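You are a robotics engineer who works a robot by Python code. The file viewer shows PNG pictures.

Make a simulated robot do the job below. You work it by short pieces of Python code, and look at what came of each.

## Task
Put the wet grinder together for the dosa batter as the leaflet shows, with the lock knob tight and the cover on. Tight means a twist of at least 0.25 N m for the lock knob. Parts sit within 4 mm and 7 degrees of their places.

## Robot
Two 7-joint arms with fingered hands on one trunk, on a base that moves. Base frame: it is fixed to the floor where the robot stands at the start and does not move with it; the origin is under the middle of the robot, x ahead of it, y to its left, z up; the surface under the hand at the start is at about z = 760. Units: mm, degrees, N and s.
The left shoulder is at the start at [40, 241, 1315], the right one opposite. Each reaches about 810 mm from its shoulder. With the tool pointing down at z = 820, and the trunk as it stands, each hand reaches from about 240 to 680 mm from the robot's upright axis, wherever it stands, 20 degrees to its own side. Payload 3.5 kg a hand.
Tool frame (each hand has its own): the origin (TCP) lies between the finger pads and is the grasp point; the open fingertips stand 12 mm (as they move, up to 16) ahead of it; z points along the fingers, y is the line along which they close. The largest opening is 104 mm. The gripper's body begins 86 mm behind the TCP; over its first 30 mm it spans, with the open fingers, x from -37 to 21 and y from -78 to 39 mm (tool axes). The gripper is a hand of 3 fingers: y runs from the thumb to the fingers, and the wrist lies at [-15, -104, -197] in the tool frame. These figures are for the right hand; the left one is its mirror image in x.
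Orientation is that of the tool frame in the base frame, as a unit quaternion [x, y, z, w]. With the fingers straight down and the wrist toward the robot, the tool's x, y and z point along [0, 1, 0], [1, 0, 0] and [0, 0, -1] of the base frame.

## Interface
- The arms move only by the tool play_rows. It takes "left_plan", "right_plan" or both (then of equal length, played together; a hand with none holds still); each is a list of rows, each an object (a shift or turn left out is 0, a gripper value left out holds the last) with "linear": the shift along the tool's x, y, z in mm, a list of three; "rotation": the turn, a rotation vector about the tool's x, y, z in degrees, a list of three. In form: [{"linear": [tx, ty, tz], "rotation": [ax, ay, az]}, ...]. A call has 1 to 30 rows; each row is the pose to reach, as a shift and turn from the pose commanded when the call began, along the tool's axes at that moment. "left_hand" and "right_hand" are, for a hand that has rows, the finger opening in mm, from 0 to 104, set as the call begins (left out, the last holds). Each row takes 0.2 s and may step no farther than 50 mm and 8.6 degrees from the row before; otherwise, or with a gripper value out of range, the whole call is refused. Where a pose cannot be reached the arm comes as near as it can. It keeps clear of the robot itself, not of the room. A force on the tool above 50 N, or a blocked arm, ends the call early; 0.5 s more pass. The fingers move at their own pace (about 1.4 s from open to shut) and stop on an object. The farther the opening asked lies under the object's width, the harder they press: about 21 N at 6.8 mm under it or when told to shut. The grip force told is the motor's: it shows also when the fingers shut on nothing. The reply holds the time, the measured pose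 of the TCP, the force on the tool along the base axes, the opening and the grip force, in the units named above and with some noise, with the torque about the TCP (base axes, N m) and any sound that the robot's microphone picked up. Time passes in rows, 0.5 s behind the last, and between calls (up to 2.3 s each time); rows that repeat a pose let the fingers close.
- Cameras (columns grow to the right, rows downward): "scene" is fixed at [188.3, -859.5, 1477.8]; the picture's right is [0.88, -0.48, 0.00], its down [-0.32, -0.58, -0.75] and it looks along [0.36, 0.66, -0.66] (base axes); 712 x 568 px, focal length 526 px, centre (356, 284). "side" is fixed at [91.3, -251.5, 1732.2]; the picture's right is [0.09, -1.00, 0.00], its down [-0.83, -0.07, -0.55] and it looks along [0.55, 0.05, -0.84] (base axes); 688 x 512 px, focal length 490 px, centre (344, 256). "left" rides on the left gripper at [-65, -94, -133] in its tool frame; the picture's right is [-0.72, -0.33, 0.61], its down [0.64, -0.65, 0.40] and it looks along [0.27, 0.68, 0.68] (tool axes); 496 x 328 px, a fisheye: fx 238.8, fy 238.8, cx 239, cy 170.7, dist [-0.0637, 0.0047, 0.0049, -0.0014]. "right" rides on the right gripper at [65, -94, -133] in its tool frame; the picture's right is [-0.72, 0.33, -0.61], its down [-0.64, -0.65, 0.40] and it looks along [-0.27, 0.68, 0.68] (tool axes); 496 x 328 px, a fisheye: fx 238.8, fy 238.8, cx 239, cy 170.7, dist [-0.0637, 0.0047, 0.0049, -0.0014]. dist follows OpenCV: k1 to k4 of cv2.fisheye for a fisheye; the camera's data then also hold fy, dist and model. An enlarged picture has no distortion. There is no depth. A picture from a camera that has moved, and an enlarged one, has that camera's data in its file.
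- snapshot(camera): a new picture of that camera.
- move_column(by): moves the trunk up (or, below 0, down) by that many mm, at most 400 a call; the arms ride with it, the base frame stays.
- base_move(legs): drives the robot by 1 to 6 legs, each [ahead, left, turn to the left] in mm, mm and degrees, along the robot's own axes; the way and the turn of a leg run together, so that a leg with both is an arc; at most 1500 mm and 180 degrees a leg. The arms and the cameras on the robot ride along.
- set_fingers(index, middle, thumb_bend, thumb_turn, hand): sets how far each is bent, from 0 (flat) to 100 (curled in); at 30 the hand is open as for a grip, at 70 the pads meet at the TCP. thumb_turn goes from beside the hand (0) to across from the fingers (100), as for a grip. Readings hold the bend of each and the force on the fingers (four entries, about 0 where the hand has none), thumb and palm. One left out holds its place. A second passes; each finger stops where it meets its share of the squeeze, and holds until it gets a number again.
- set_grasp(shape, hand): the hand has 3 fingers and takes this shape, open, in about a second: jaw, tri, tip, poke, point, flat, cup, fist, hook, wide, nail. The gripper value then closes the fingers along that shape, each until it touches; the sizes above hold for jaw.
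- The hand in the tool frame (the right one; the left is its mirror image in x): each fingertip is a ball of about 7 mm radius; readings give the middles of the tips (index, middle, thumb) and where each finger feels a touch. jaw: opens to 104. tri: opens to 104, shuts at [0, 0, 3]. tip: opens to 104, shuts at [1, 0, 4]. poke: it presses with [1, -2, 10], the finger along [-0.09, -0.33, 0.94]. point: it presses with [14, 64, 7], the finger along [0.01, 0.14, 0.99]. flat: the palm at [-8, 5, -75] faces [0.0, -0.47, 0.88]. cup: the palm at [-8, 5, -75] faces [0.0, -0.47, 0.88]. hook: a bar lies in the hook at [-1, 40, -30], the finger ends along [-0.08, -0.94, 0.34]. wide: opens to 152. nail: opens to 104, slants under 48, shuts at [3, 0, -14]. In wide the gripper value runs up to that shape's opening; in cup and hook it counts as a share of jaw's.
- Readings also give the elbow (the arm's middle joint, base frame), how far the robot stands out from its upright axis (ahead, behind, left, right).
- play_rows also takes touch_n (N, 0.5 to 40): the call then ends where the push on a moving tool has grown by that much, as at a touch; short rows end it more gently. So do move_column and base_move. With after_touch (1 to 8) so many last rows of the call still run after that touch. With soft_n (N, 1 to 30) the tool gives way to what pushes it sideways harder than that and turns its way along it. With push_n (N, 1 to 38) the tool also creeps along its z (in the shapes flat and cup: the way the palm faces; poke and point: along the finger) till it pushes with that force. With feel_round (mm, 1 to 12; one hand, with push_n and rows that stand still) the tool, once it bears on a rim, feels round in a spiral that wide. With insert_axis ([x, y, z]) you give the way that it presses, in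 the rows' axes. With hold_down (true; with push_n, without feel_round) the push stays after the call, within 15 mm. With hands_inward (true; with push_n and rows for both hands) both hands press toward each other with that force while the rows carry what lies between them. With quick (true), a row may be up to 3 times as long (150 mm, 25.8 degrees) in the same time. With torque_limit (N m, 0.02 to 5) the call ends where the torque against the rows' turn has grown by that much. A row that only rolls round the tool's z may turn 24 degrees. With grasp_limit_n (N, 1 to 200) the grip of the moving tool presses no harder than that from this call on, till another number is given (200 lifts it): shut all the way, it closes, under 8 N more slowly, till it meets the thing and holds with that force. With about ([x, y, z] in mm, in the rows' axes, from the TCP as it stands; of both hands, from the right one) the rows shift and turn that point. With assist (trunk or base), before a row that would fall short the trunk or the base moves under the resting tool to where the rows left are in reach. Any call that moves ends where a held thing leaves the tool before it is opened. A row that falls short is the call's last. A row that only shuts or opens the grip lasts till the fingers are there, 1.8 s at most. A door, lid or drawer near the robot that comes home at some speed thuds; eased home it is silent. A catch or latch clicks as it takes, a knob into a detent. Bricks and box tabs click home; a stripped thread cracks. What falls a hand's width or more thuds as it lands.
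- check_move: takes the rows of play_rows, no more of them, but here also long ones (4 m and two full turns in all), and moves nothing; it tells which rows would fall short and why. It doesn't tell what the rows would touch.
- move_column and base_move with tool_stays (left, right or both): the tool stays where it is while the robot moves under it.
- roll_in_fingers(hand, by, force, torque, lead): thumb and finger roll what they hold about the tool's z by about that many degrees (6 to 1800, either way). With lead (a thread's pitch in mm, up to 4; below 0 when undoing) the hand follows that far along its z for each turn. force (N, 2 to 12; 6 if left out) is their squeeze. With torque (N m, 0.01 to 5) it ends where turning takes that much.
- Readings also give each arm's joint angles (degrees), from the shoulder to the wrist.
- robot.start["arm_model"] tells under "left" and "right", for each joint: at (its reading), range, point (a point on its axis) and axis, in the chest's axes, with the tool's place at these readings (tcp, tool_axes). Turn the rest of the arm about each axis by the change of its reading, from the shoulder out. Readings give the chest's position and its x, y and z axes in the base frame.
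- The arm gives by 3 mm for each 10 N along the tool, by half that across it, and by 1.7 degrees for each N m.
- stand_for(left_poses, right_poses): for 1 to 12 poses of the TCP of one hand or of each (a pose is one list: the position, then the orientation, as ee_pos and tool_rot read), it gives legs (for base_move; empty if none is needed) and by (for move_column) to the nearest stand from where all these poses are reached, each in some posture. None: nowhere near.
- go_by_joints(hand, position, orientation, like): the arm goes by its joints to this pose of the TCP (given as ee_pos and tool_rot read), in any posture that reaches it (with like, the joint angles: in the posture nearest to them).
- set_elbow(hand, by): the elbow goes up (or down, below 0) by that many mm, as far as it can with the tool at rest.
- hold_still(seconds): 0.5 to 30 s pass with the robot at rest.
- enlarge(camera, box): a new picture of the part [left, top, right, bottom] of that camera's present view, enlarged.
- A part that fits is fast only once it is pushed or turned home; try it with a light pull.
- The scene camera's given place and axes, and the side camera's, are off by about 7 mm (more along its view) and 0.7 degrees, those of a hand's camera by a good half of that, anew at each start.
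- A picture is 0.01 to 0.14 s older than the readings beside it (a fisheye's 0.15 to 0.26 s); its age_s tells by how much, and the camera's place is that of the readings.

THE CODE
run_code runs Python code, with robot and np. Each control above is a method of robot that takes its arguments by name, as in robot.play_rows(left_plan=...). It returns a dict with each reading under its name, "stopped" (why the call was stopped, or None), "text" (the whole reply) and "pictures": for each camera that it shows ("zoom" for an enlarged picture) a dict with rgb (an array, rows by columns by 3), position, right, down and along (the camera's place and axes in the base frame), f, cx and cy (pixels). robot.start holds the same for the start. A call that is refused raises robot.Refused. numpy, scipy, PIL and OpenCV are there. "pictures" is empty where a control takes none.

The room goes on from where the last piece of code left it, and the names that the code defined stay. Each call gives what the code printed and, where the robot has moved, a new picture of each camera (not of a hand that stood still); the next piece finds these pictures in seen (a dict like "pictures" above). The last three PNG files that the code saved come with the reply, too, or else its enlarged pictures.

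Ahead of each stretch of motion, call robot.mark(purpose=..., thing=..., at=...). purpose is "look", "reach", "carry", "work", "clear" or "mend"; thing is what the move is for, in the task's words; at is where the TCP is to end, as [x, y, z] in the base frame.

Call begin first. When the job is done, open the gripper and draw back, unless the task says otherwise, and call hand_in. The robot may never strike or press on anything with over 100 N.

Request:
begin()

```text
The code runs in /workdir/runs/start0.
clock: 0.0
left_ee_pos: [564.3, 55.7, 1143.4]
left_tool_rot: [0.707, 0.707, 0.0, 0.0]
left_wrist_force: [0.1, -0.7, 0.3]
left_wrist_torque: [-0.01, -0.02, -0.03]
left_gripper_width: 103.7
left_grasp_force: 0.1
left_shape: jaw
left_bend: [30.0, 30.0, 30.0, 97.0]
left_finger forces: [0.1, 0.0, 0.0, 0.1, 0.1, 0.0]
left_fingertips: [[-6.3, 58.2, 2.7], [10.6, 58.9, 4.5], [-0.5, -59.8, 1.9]]
left_joint angles: [65.0, 6.7, -43.7, 89.0, 22.0, -102.3, 44.5]
left_elbow: [316.0, 255.1, 1188.4]
right_ee_pos: [367.3, -431.9, 1144.1]
right_tool_rot: [0.708, 0.706, 0.0, 0.0]
right_wrist_force: [-0.5, 0.3, 0.4]
right_wrist_torque: [0.03, -0.02, -0.02]
right_gripper_width: 103.4
right_grasp_force: 0.1
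right_shape: jaw
right_bend: [30.0, 30.0, 30.0, 97.0]
right_finger forces: [0.0, 0.0, 0.0, 0.1, 0.1, 0.1]
right_fingertips: [[6.4, 58.4, 3.0], [-12.0, 59.1, 3.8], [0.0, -59.0, 1.7]]
right_joint angles: [-0.5, 145.1, -33.5, 128.4, 64.1, -0.1, 69.1]
right_elbow: [80.5, -426.2, 1553.7]
trunk travel left (down, up): [-410.0, 344.0]
robot x, y, heading: [1.3, -2.5, 0.2]
stands out: [641.0, 240.0, 324.0, 508.0]
chest position: [20.3, -0.3, 1316.0]
chest axes: [[0.9984, 0.0, -0.0565], [0.0, 1.0, 0.0], [0.0565, 0.0, 0.9984]]
at 0 s; pictures: scene, right, left, side
```

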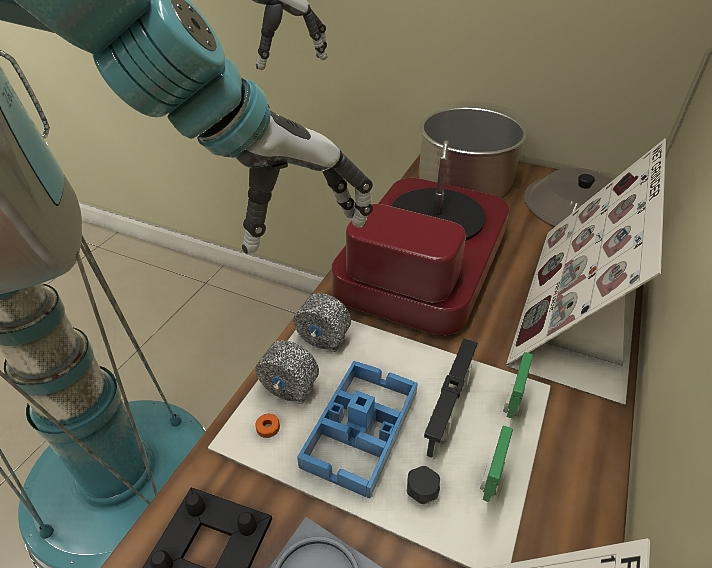

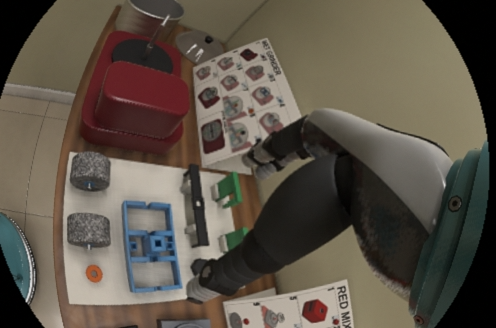

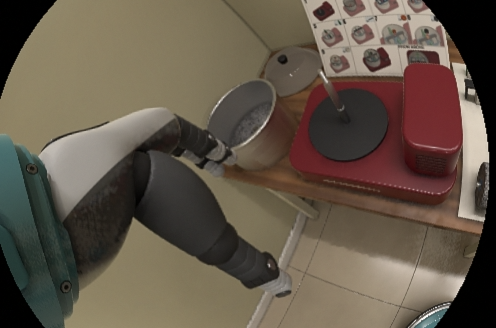

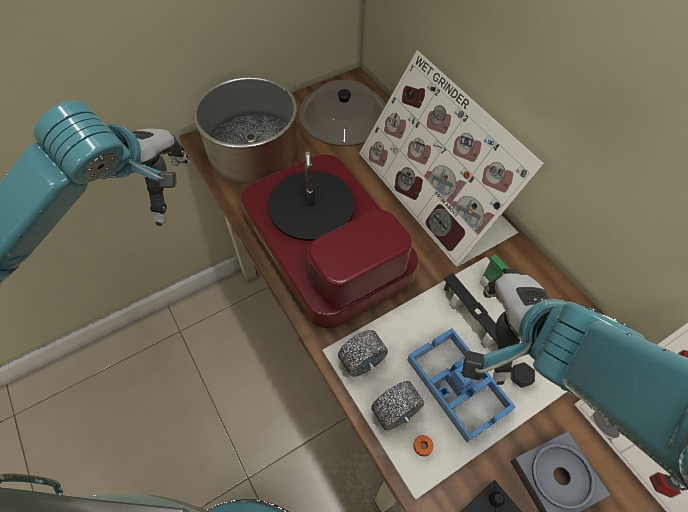

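```python
from PIL import Image
import cv2, json
print(robot.start.keys())
print(robot.start['arm_model'])
def save(p, name, s=1):
    im=Image.fromarray(np.asarray(p['rgb']).astype(np.uint8))
    if s!=1: im=im.resize((int(im.width*s),int(im.height*s)),Image.LANCZOS)
    im.save(name)
r=robot.enlarge(camera='side',box=[350,40,560,270]); z=r['pictures']['zoom']; save(z,'a.png'); print({k:(v if k!='rgb' else v.shape) for k,v in z.items()})
r=robot.enlarge(camera='scene',box=[490,130,690,370]); z=r['pictures']['zoom']; save(z,'b.png')
for k,p in robot.start['pictures'].items(): print(k,{kk:(v if kk!='rgb' else v.shape) for kk,v in p.items()})
```

```text
dict_keys(['stopped', 'text', 'clock', 'left_ee_pos', 'left_tool_rot', 'left_wrist_force', 'left_wrist_torque', 'left_gripper_width', 'left_grasp_force', 'left_shape', 'left_bend', 'left_finger forces', 'left_fingertips', 'left_joint angles', 'left_elbow', 'right_ee_pos', 'right_tool_rot', 'right_wrist_force', 'right_wrist_torque', 'right_gripper_width', 'right_grasp_force', 'right_shape', 'right_bend', 'right_finger forces', 'right_fingertips', 'right_joint angles', 'right_elbow', 'trunk travel left (down, up)', 'robot x, y, heading', 'stands out', 'chest position', 'chest axes', 'pictures', 'arm_model'])
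{'left': {'at': [64.98, 6.72, -43.71, 88.97, 21.98, -102.33, 44.46], 'range': [[-66.0, 170.0], [-23.0, 147.0], [-147.0, 147.0], [2.0, 144.0], [-164.0, 164.0], [-115.0, 115.0], [-172.0, 172.0]], 'point': [[20.0, 173.5, 0.0], [20.0, 240.5, 0.0], [101.4, 251.1, -38.0], [302.3, 256.1, -108.9], [363.2, 198.9, -66.6], [438.0, 69.4, 49.4], [473.5, 69.4, 7.4]], 'axis': [[0.0, -1.0, 0.0], [0.423, 0.0, 0.9061], [-0.8999, -0.117, 0.4201], [-0.2157, -0.7179, -0.6619], [-0.3951, 0.6841, -0.6131], [-0.5342, -0.7141, -0.4524], [-0.6457, -0.0008, 0.7636]], 'slides': [False, False, False, False, False, False, False], 'tcp': [553.3, 54.4, -141.6], 'tool_axes': [[-0.0009, 1.0, 0.0003], [0.9984, 0.0009, 0.0561], [0.0561, 0.0003, -0.9984]]}, 'right': {'at': [-0.5, 145.12, -33.48, 128.37, 64.08, -0.06, 69.13], 'range': [[-66.0, 170.0], [-23.0, 147.0], [-147.0, 147.0], [2.0, 144.0], [-164.0, 164.0], [-115.0, 115.0], [-172.0, 172.0]], 'point': [[20.0, -173.5, 0.0], [20.0, -240.5, 0.0], [20.6, -292.3, 74.2], [46.0, -426.0, 238.1], [118.7, -446.9, 182.9], [241.2, -446.9, 38.7], [276.8, -446.9, -3.3]], 'axis': [[0.0, -1.0, 0.0], [-1.0, 0.0, 0.0088], [0.0072, -0.5719, 0.8203], [0.5558, 0.6843, 0.4722], [0.6473, 0.0002, -0.7622], [0.7121, -0.3569, 0.6046], [0.6471, -0.0007, -0.7624]], 'slides': [False, False, False, False, False, False, False], 'tcp': [357.0, -431.9, -152.2], 'tool_axes': [[0.0009, 1.0, -0.0002], [0.9983, -0.0009, 0.0579], [0.0579, -0.0002, -0.9983]]}}
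{'position': array([  91.3, -251.5, 1732.2]), 'right': array([ 0.0891, -0.996 ,  0.    ]), 'down': array([-0.8322, -0.0744, -0.5495]), 'along': array([ 0.5473,  0.049 , -0.8355]), 'f': 1092.0, 'cx': 96.9, 'cy': 480.8, 'age_s': 0.062, 'rgb': (512, 688, 3)}
scene {'position': array([ 188.3, -859.5, 1477.8]), 'right': array([ 0.877 , -0.4805,  0.    ]), 'down': array([-0.3162, -0.5771, -0.753 ]), 'along': array([ 0.3618,  0.6604, -0.658 ]), 'f': 525.5, 'cx': 356.0, 'cy': 284.0, 'age_s': 0.08, 'rgb': (568, 712, 3)}
right {'position': array([ 272.3, -366.9, 1275.9]), 'right': array([ 0.3245, -0.7178,  0.616 ]), 'down': array([-0.6521, -0.6415, -0.404 ]), 'along': array([ 0.6852, -0.2707, -0.6763]), 'f': 238.8, 'cx': 239.0, 'cy': 170.7, 'fy': 238.8, 'dist': array([-0.0637,  0.0047,  0.0049, -0.0014]), 'model': 'fisheye', 'age_s': 0.214, 'rgb': (328, 496, 3)}
left {'position': array([ 470. ,  -11.2, 1275.6]), 'right': array([-0.3256, -0.7192, -0.6137]), 'down': array([-0.6522,  0.6408, -0.405 ]), 'along': array([ 0.6845,  0.2683, -0.6778]), 'f': 238.8, 'cx': 239.0, 'cy': 170.7, 'fy': 238.8, 'dist': array([-0.0637,  0.0047,  0.0049, -0.0014]), 'model': 'fisheye', 'age_s': 0.205, 'rgb': (328, 496, 3)}
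side {'position': array([  91.3, -251.5, 1732.2]), 'right': array([ 0.0891, -0.996 ,  0.    ]), 'down': array([-0.8322, -0.0744, -0.5495]), 'along': array([ 0.5473,  0.049 , -0.8355]), 'f': 490.5, 'cx': 344.0, 'cy': 256.0, 'age_s': 0.062, 'rgb': (512, 688, 3)}
at 0 s; pictures: a.png, b.png
```

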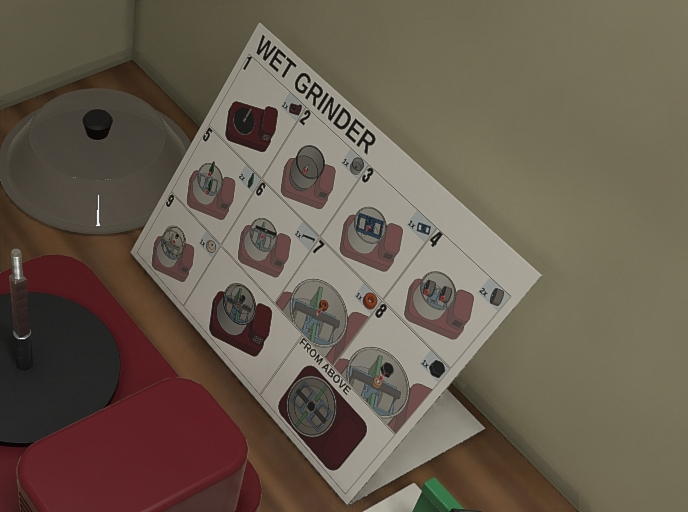

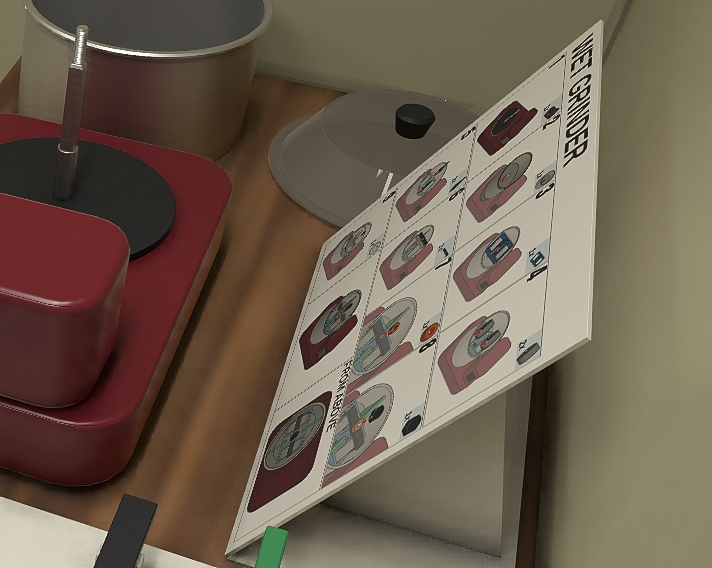

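```python
from scipy.spatial.transform import Rotation as Rot
def proj(p, X):
    X=np.asarray(X,float); d=X-p['position']
    x=d@p['right']; y=d@p['down']; z=d@p['along']
    if p.get('model')=='fisheye':
        r=np.hypot(x,y); th=np.arctan2(r,z); k=p['dist']
        td=th*(1+k[0]*th**2+k[1]*th**4+k[2]*th**6+k[3]*th**8)
        s=td/np.maximum(r,1e-9)
        return np.stack([p['cx']+p['f']*x*s, p['cy']+p['fy']*y*s],-1)
    return np.stack([p['cx']+p['f']*x/z, p['cy']+p['f']*y/z],-1)
def ray(p,u,v):
    x=(u-p['cx'])/p['f']; y=(v-p['cy'])/p['f']
    if p.get('model')=='fisheye':
        td=np.hypot(x,y); k=p['dist']; th=td
        for _ in range(20): th=td/(1+k[0]*th**2+k[1]*th**4+k[2]*th**6+k[3]*th**8)
        s=np.sin(th)/max(td,1e-9)
        d=x*s*p['right']+y*s*p['down']+np.cos(th)*p['along']
    else: d=x*p['right']+y*p['down']+p['along']
    return d/np.linalg.norm(d)
def onz(p,u,v,z):
    d=ray(p,u,v); return p['position']+d*(z-p['position'][2])/d[2]
def tri(obs):
    A=np.zeros((3,3)); b=np.zeros(3)
    for p,u,v in obs:
        d=ray(p,u,v); M=np.eye(3)-np.outer(d,d); A+=M; b+=M@p['position']
    X=np.linalg.solve(A,b)
    res=[float(np.linalg.norm(np.cross(X-p['position'],ray(p,u,v)))) for p,u,v in obs]
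    return X,res
def mosaic(cam,box,S=6):
    base=robot.start['pictures'][cam]; H,W=base['rgb'].shape[:2]
    l,t,rr,b=box
    out=np.zeros(((b-t)*S,(rr-l)*S,3),np.uint8)
    P=dict(base); P['f']=base['f']*S; P['cx']=(base['cx']-l)*S; P['cy']=(base['cy']-t)*S
    tw=W//S; th=H//S
    for y in range(t,b,th-4):
        for x in range(l,rr,tw-4):
            x0=min(x,W-tw); y0=min(y,H-th)
            z=robot.enlarge(camera=cam,box=[x0,y0,x0+tw,y0+th])['pictures']['zoom']
            s=P['f']/z['f']
            M=np.array([[s,0,P['cx']-s*z['cx']],[0,s,P['cy']-s*z['cy']]])
            w=cv2.warpAffine(z['rgb'],M,(out.shape[1],out.shape[0]),flags=cv2.INTER_CUBIC)
            m=cv2.warpAffine(np.ones(z['rgb'].shape[:2],np.uint8),M,(out.shape[1],out.shape[0]),flags=cv2.INTER_NEAREST)
            m=cv2.erode(m,np.ones((5,5),np.uint8))>0
            out[m]=w[m]
    P['rgb']=out
    return P
LF=mosaic('side',[350,40,560,274])
# corners in the earlier zoom
zs=1092.0
def conv(u,v): return [(u-96.9)/zs*LF['f']+LF['cx'],(v-480.8)/zs*LF['f']+LF['cy']]
src=np.float32([conv(260,23),conv(541,274),conv(347,502),conv(131,253)])
Wd,Hd=1600,1400
Hm=cv2.getPerspectiveTransform(src,np.float32([[0,0],[Wd,0],[Wd,Hd],[0,Hd]]))
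leaf=cv2.warpPerspective(LF['rgb'],Hm,(Wd,Hd),flags=cv2.INTER_CUBIC)
Image.fromarray(leaf).save('leaf.png')
```

```text
at 0 s; pictures: leaf.png
```

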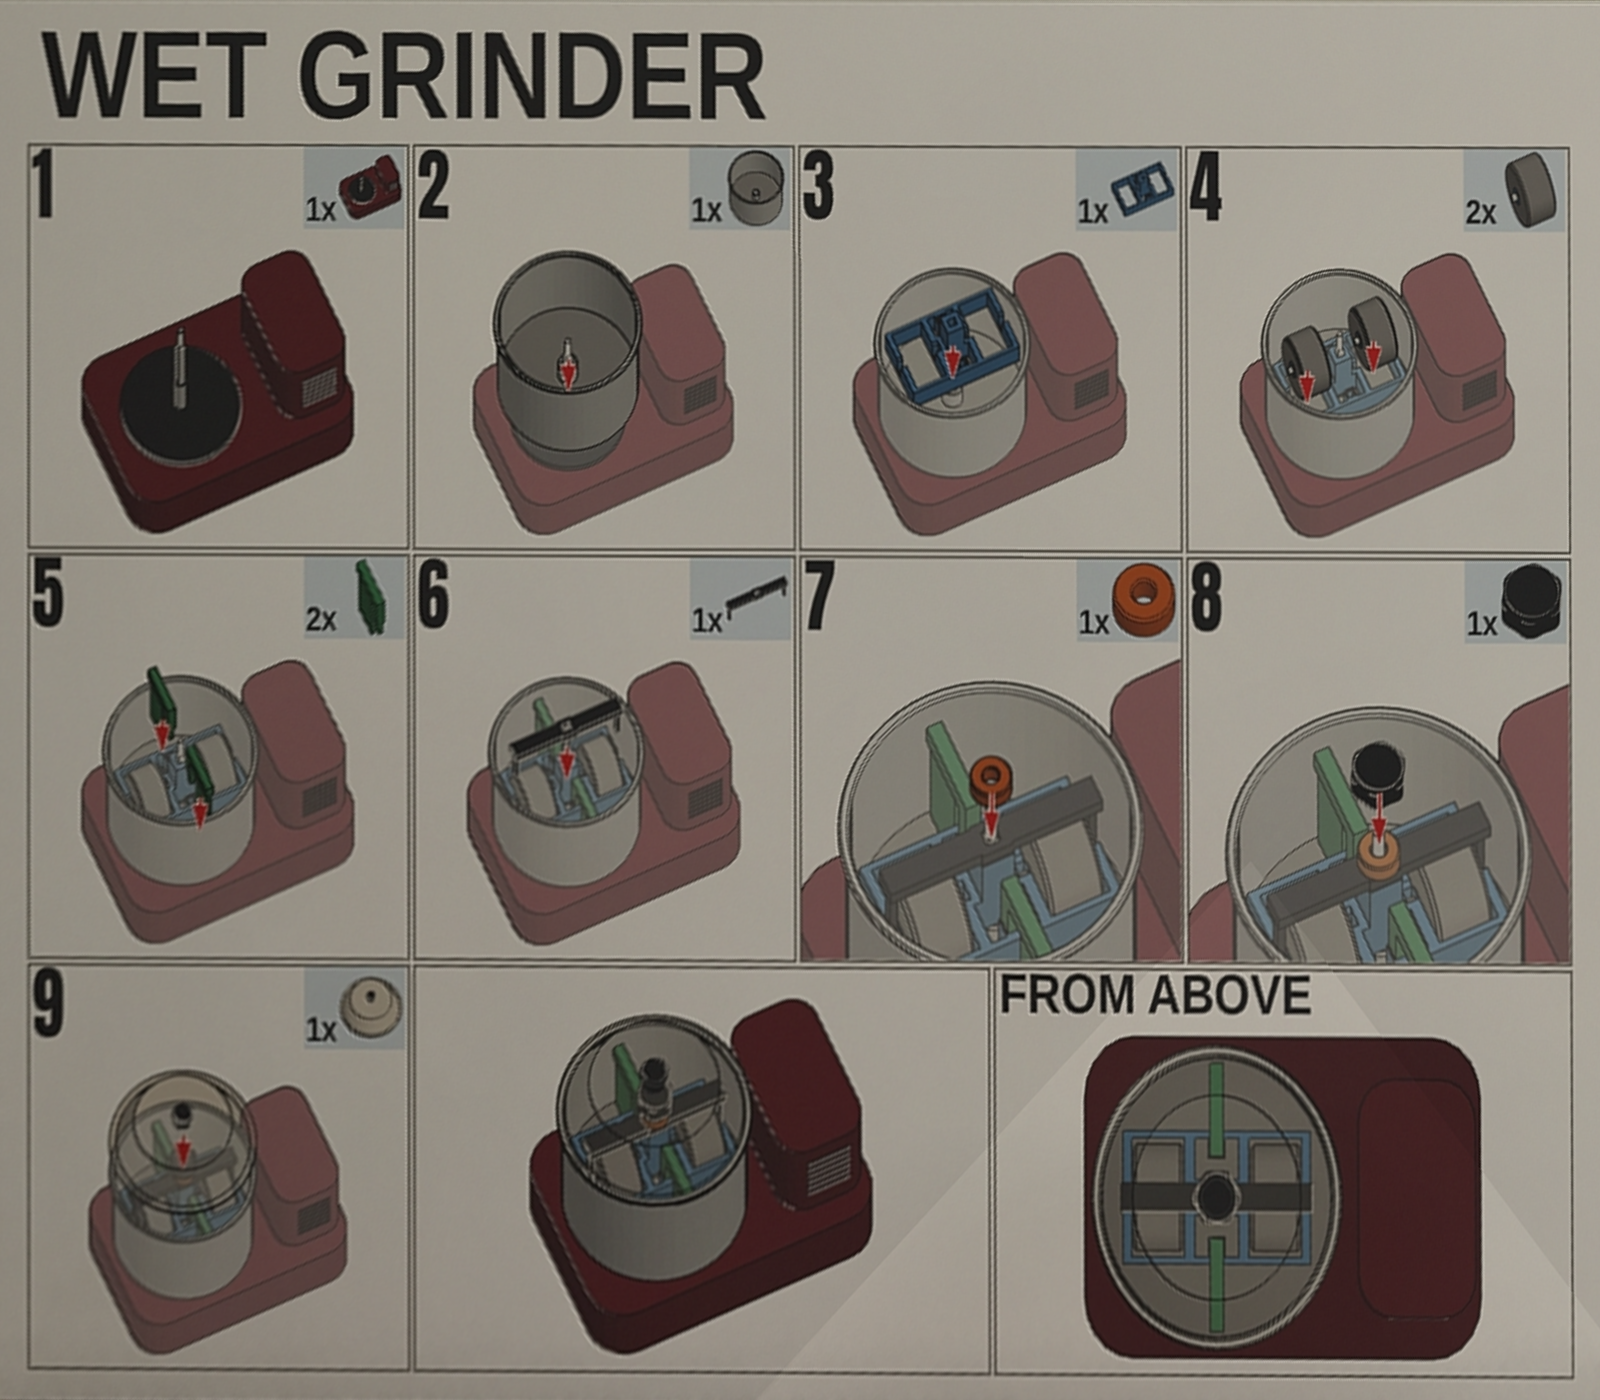

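```python
SC1=mosaic('scene',[240,280,560,520])
save(SC1,'a.png',0.85)
SD1=mosaic('side',[320,240,560,480])
save(SD1,'b.png')
Image.fromarray(leaf[140:965,800:1600]).resize((1600,1400),Image.LANCZOS).save('c.png')
```

```text
at 0 s; pictures: a.png, b.png, c.png
```

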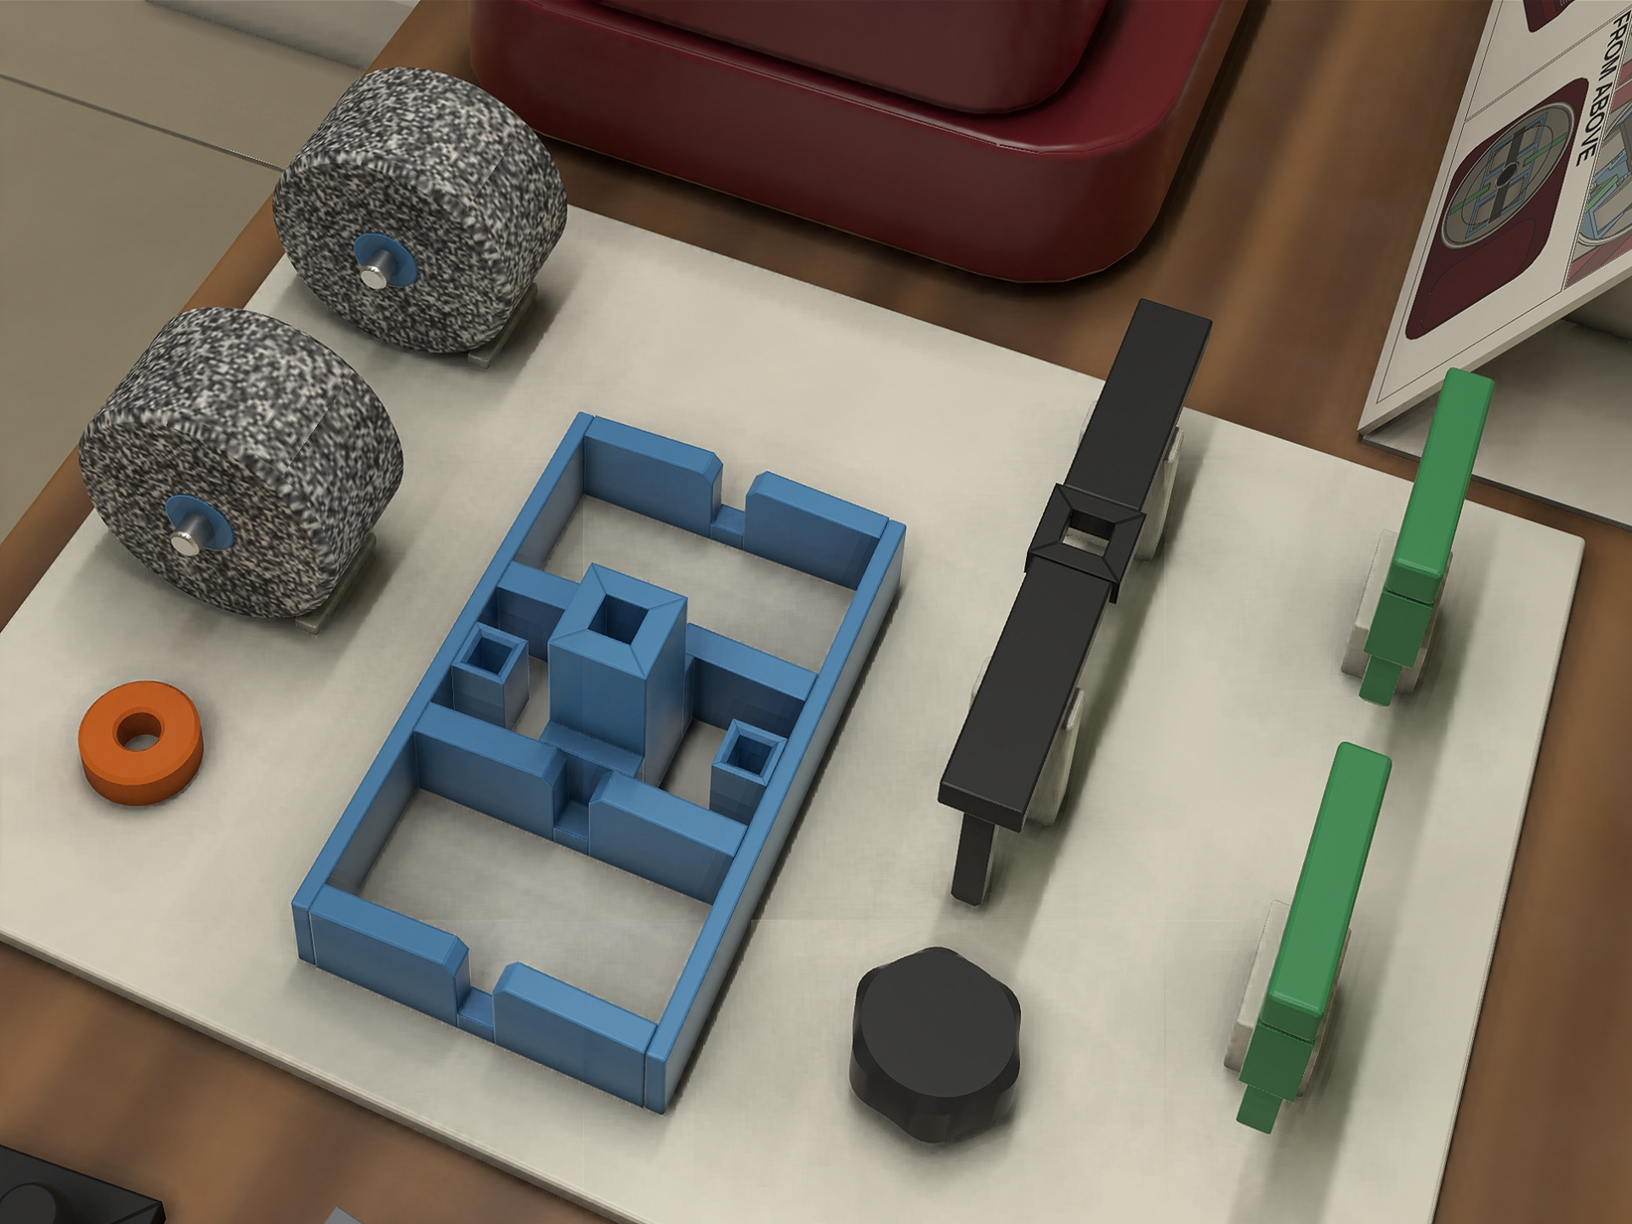

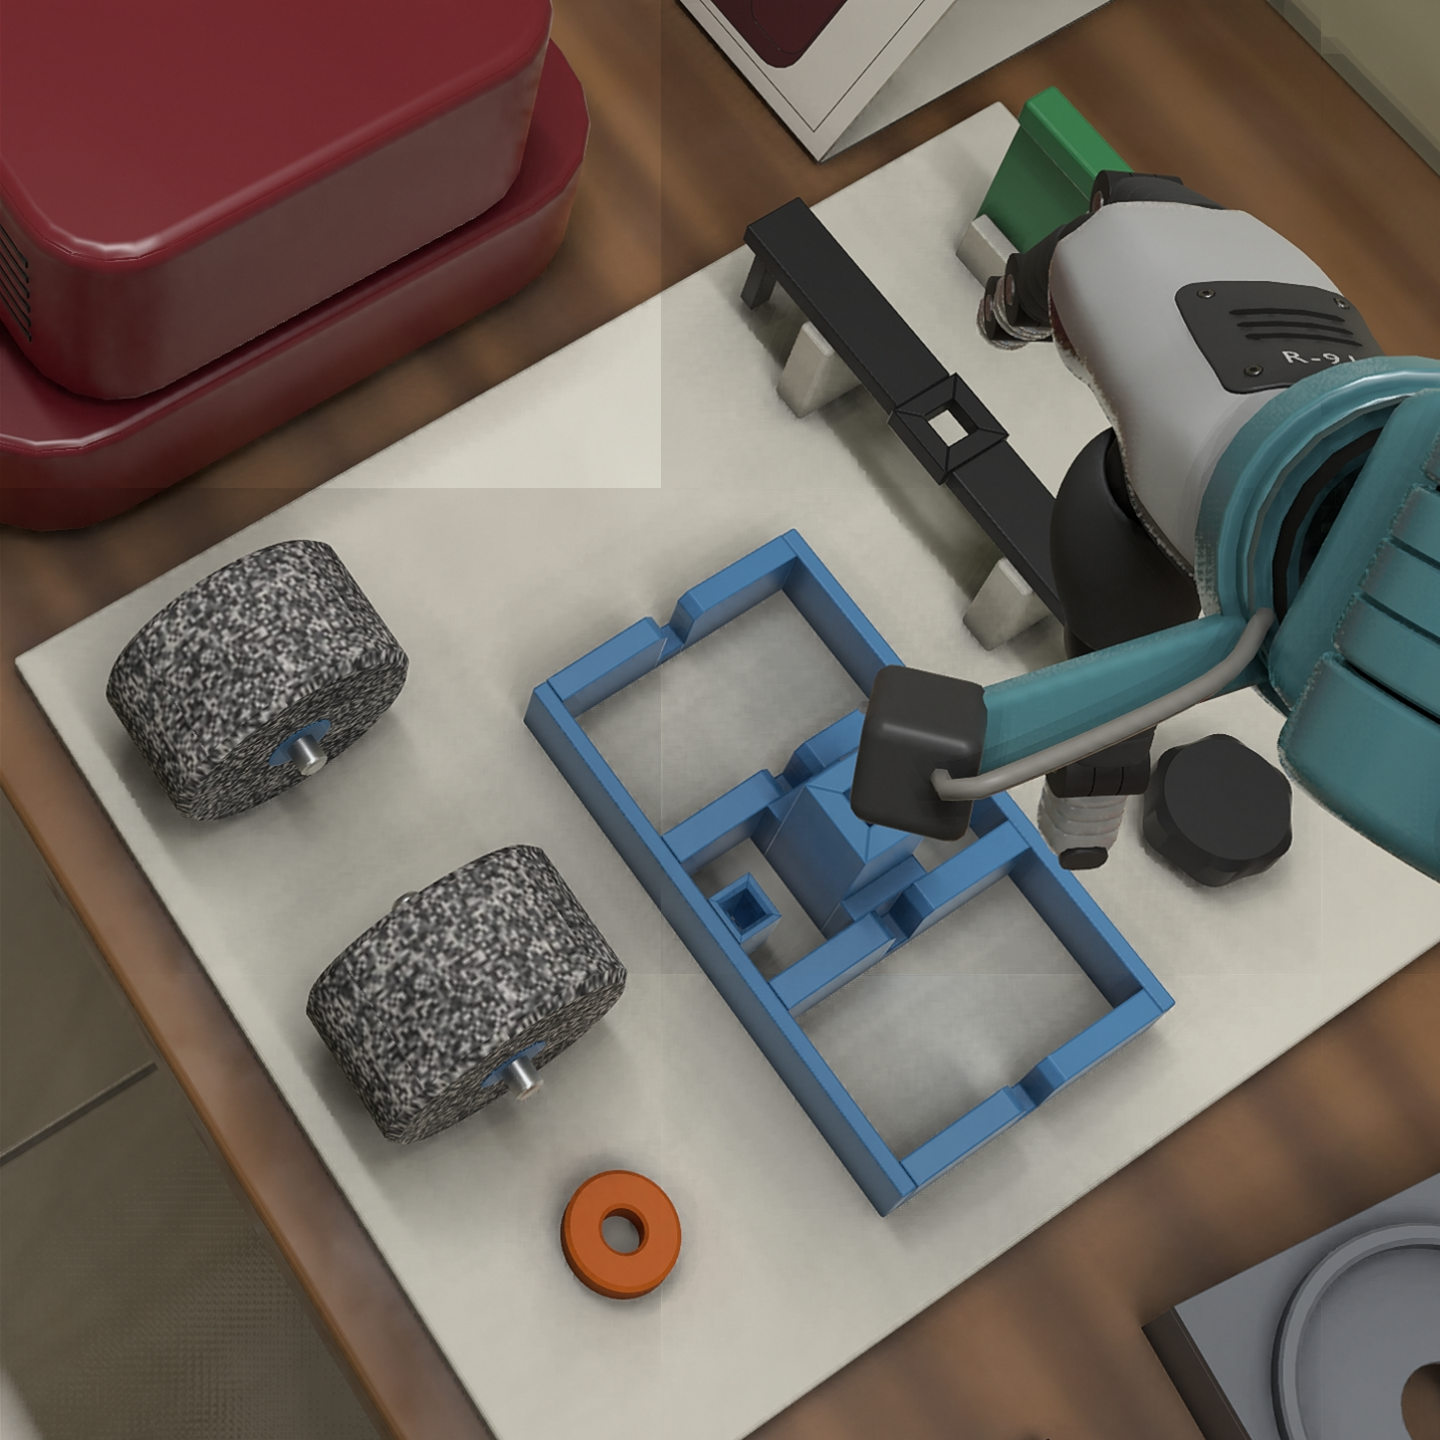

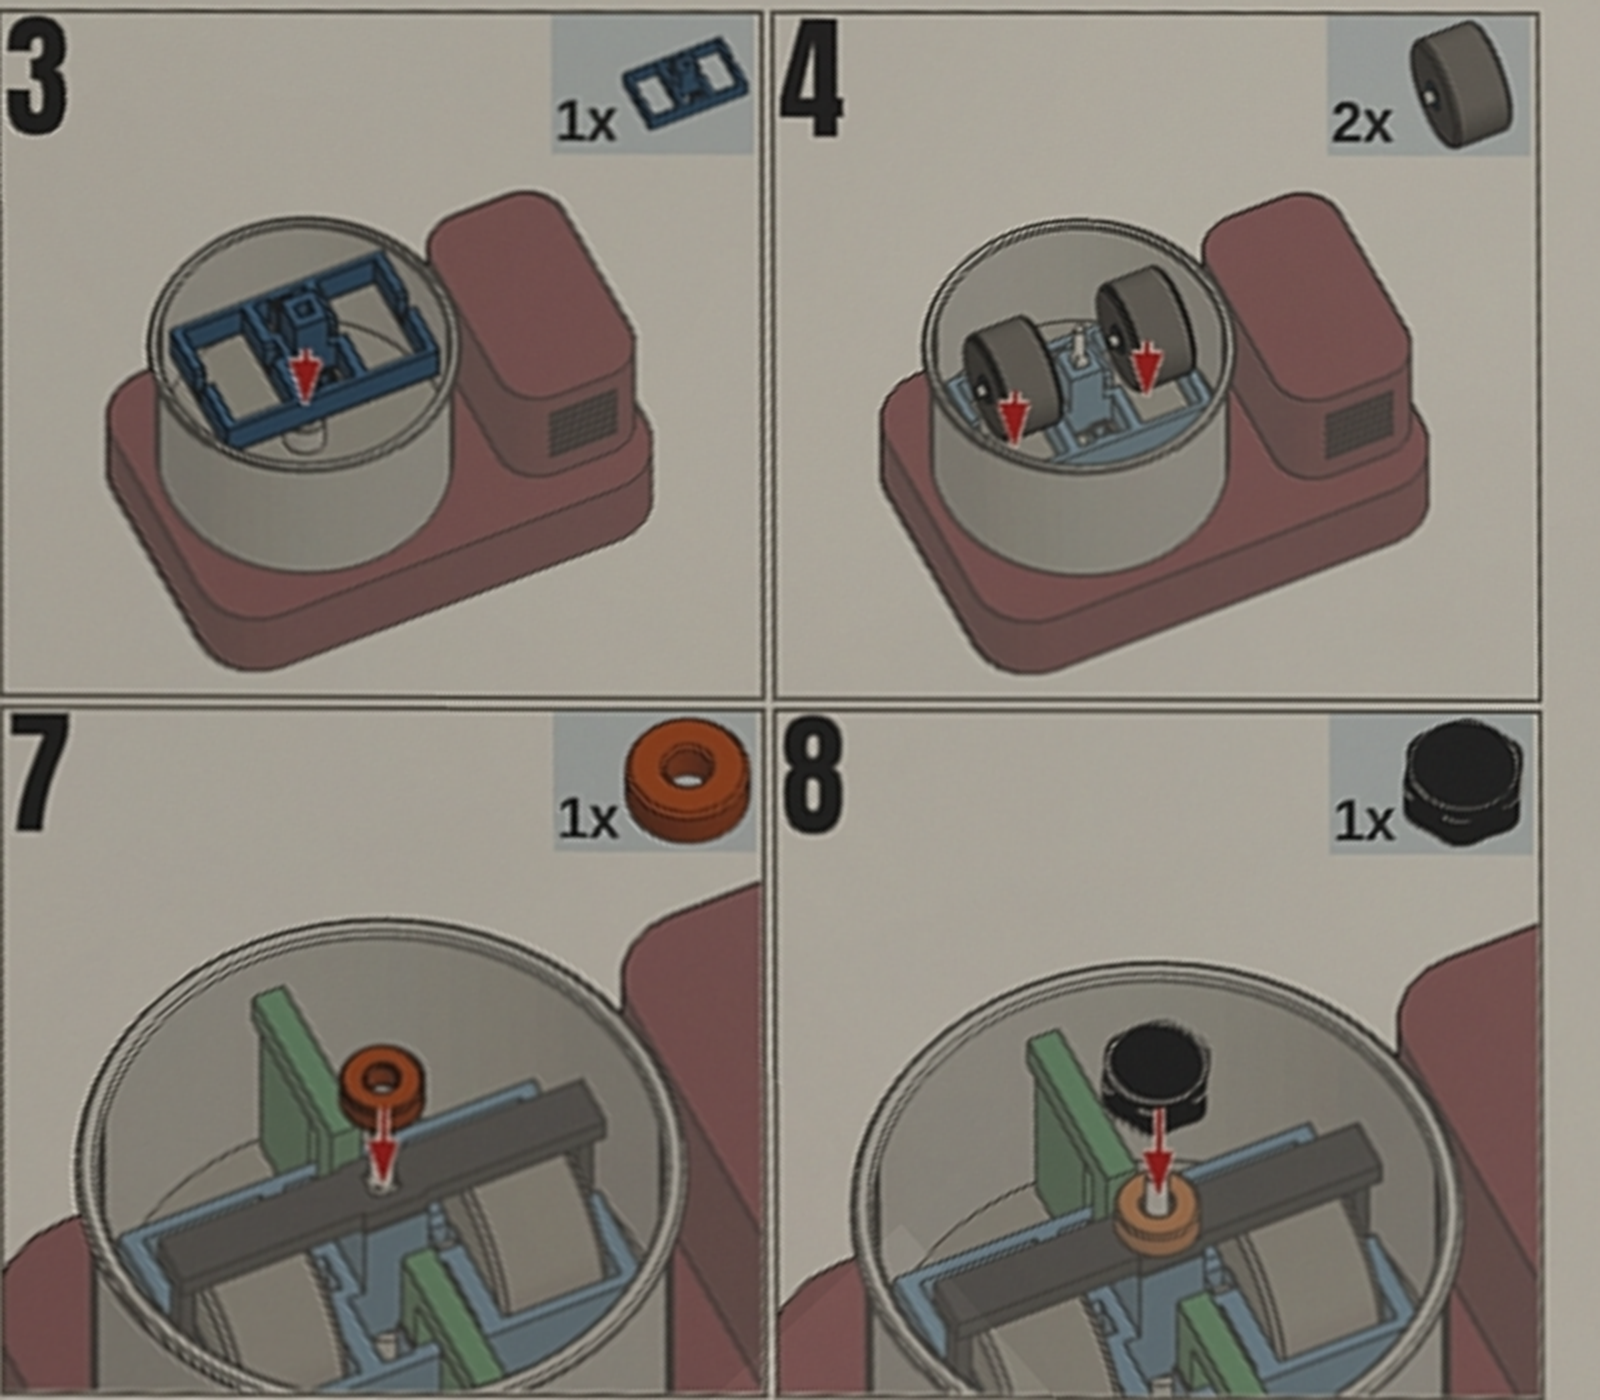

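```python
SC2=mosaic('scene',[330,95,620,345])
save(SC2,'a.png')
SD2=mosaic('side',[180,65,425,335])
save(SD2,'b.png')
Image.fromarray(leaf[550:965,20:800]).resize((1800,830),Image.LANCZOS).save('c.png')
```

```text
at 0 s; pictures: a.png, b.png, c.png
```

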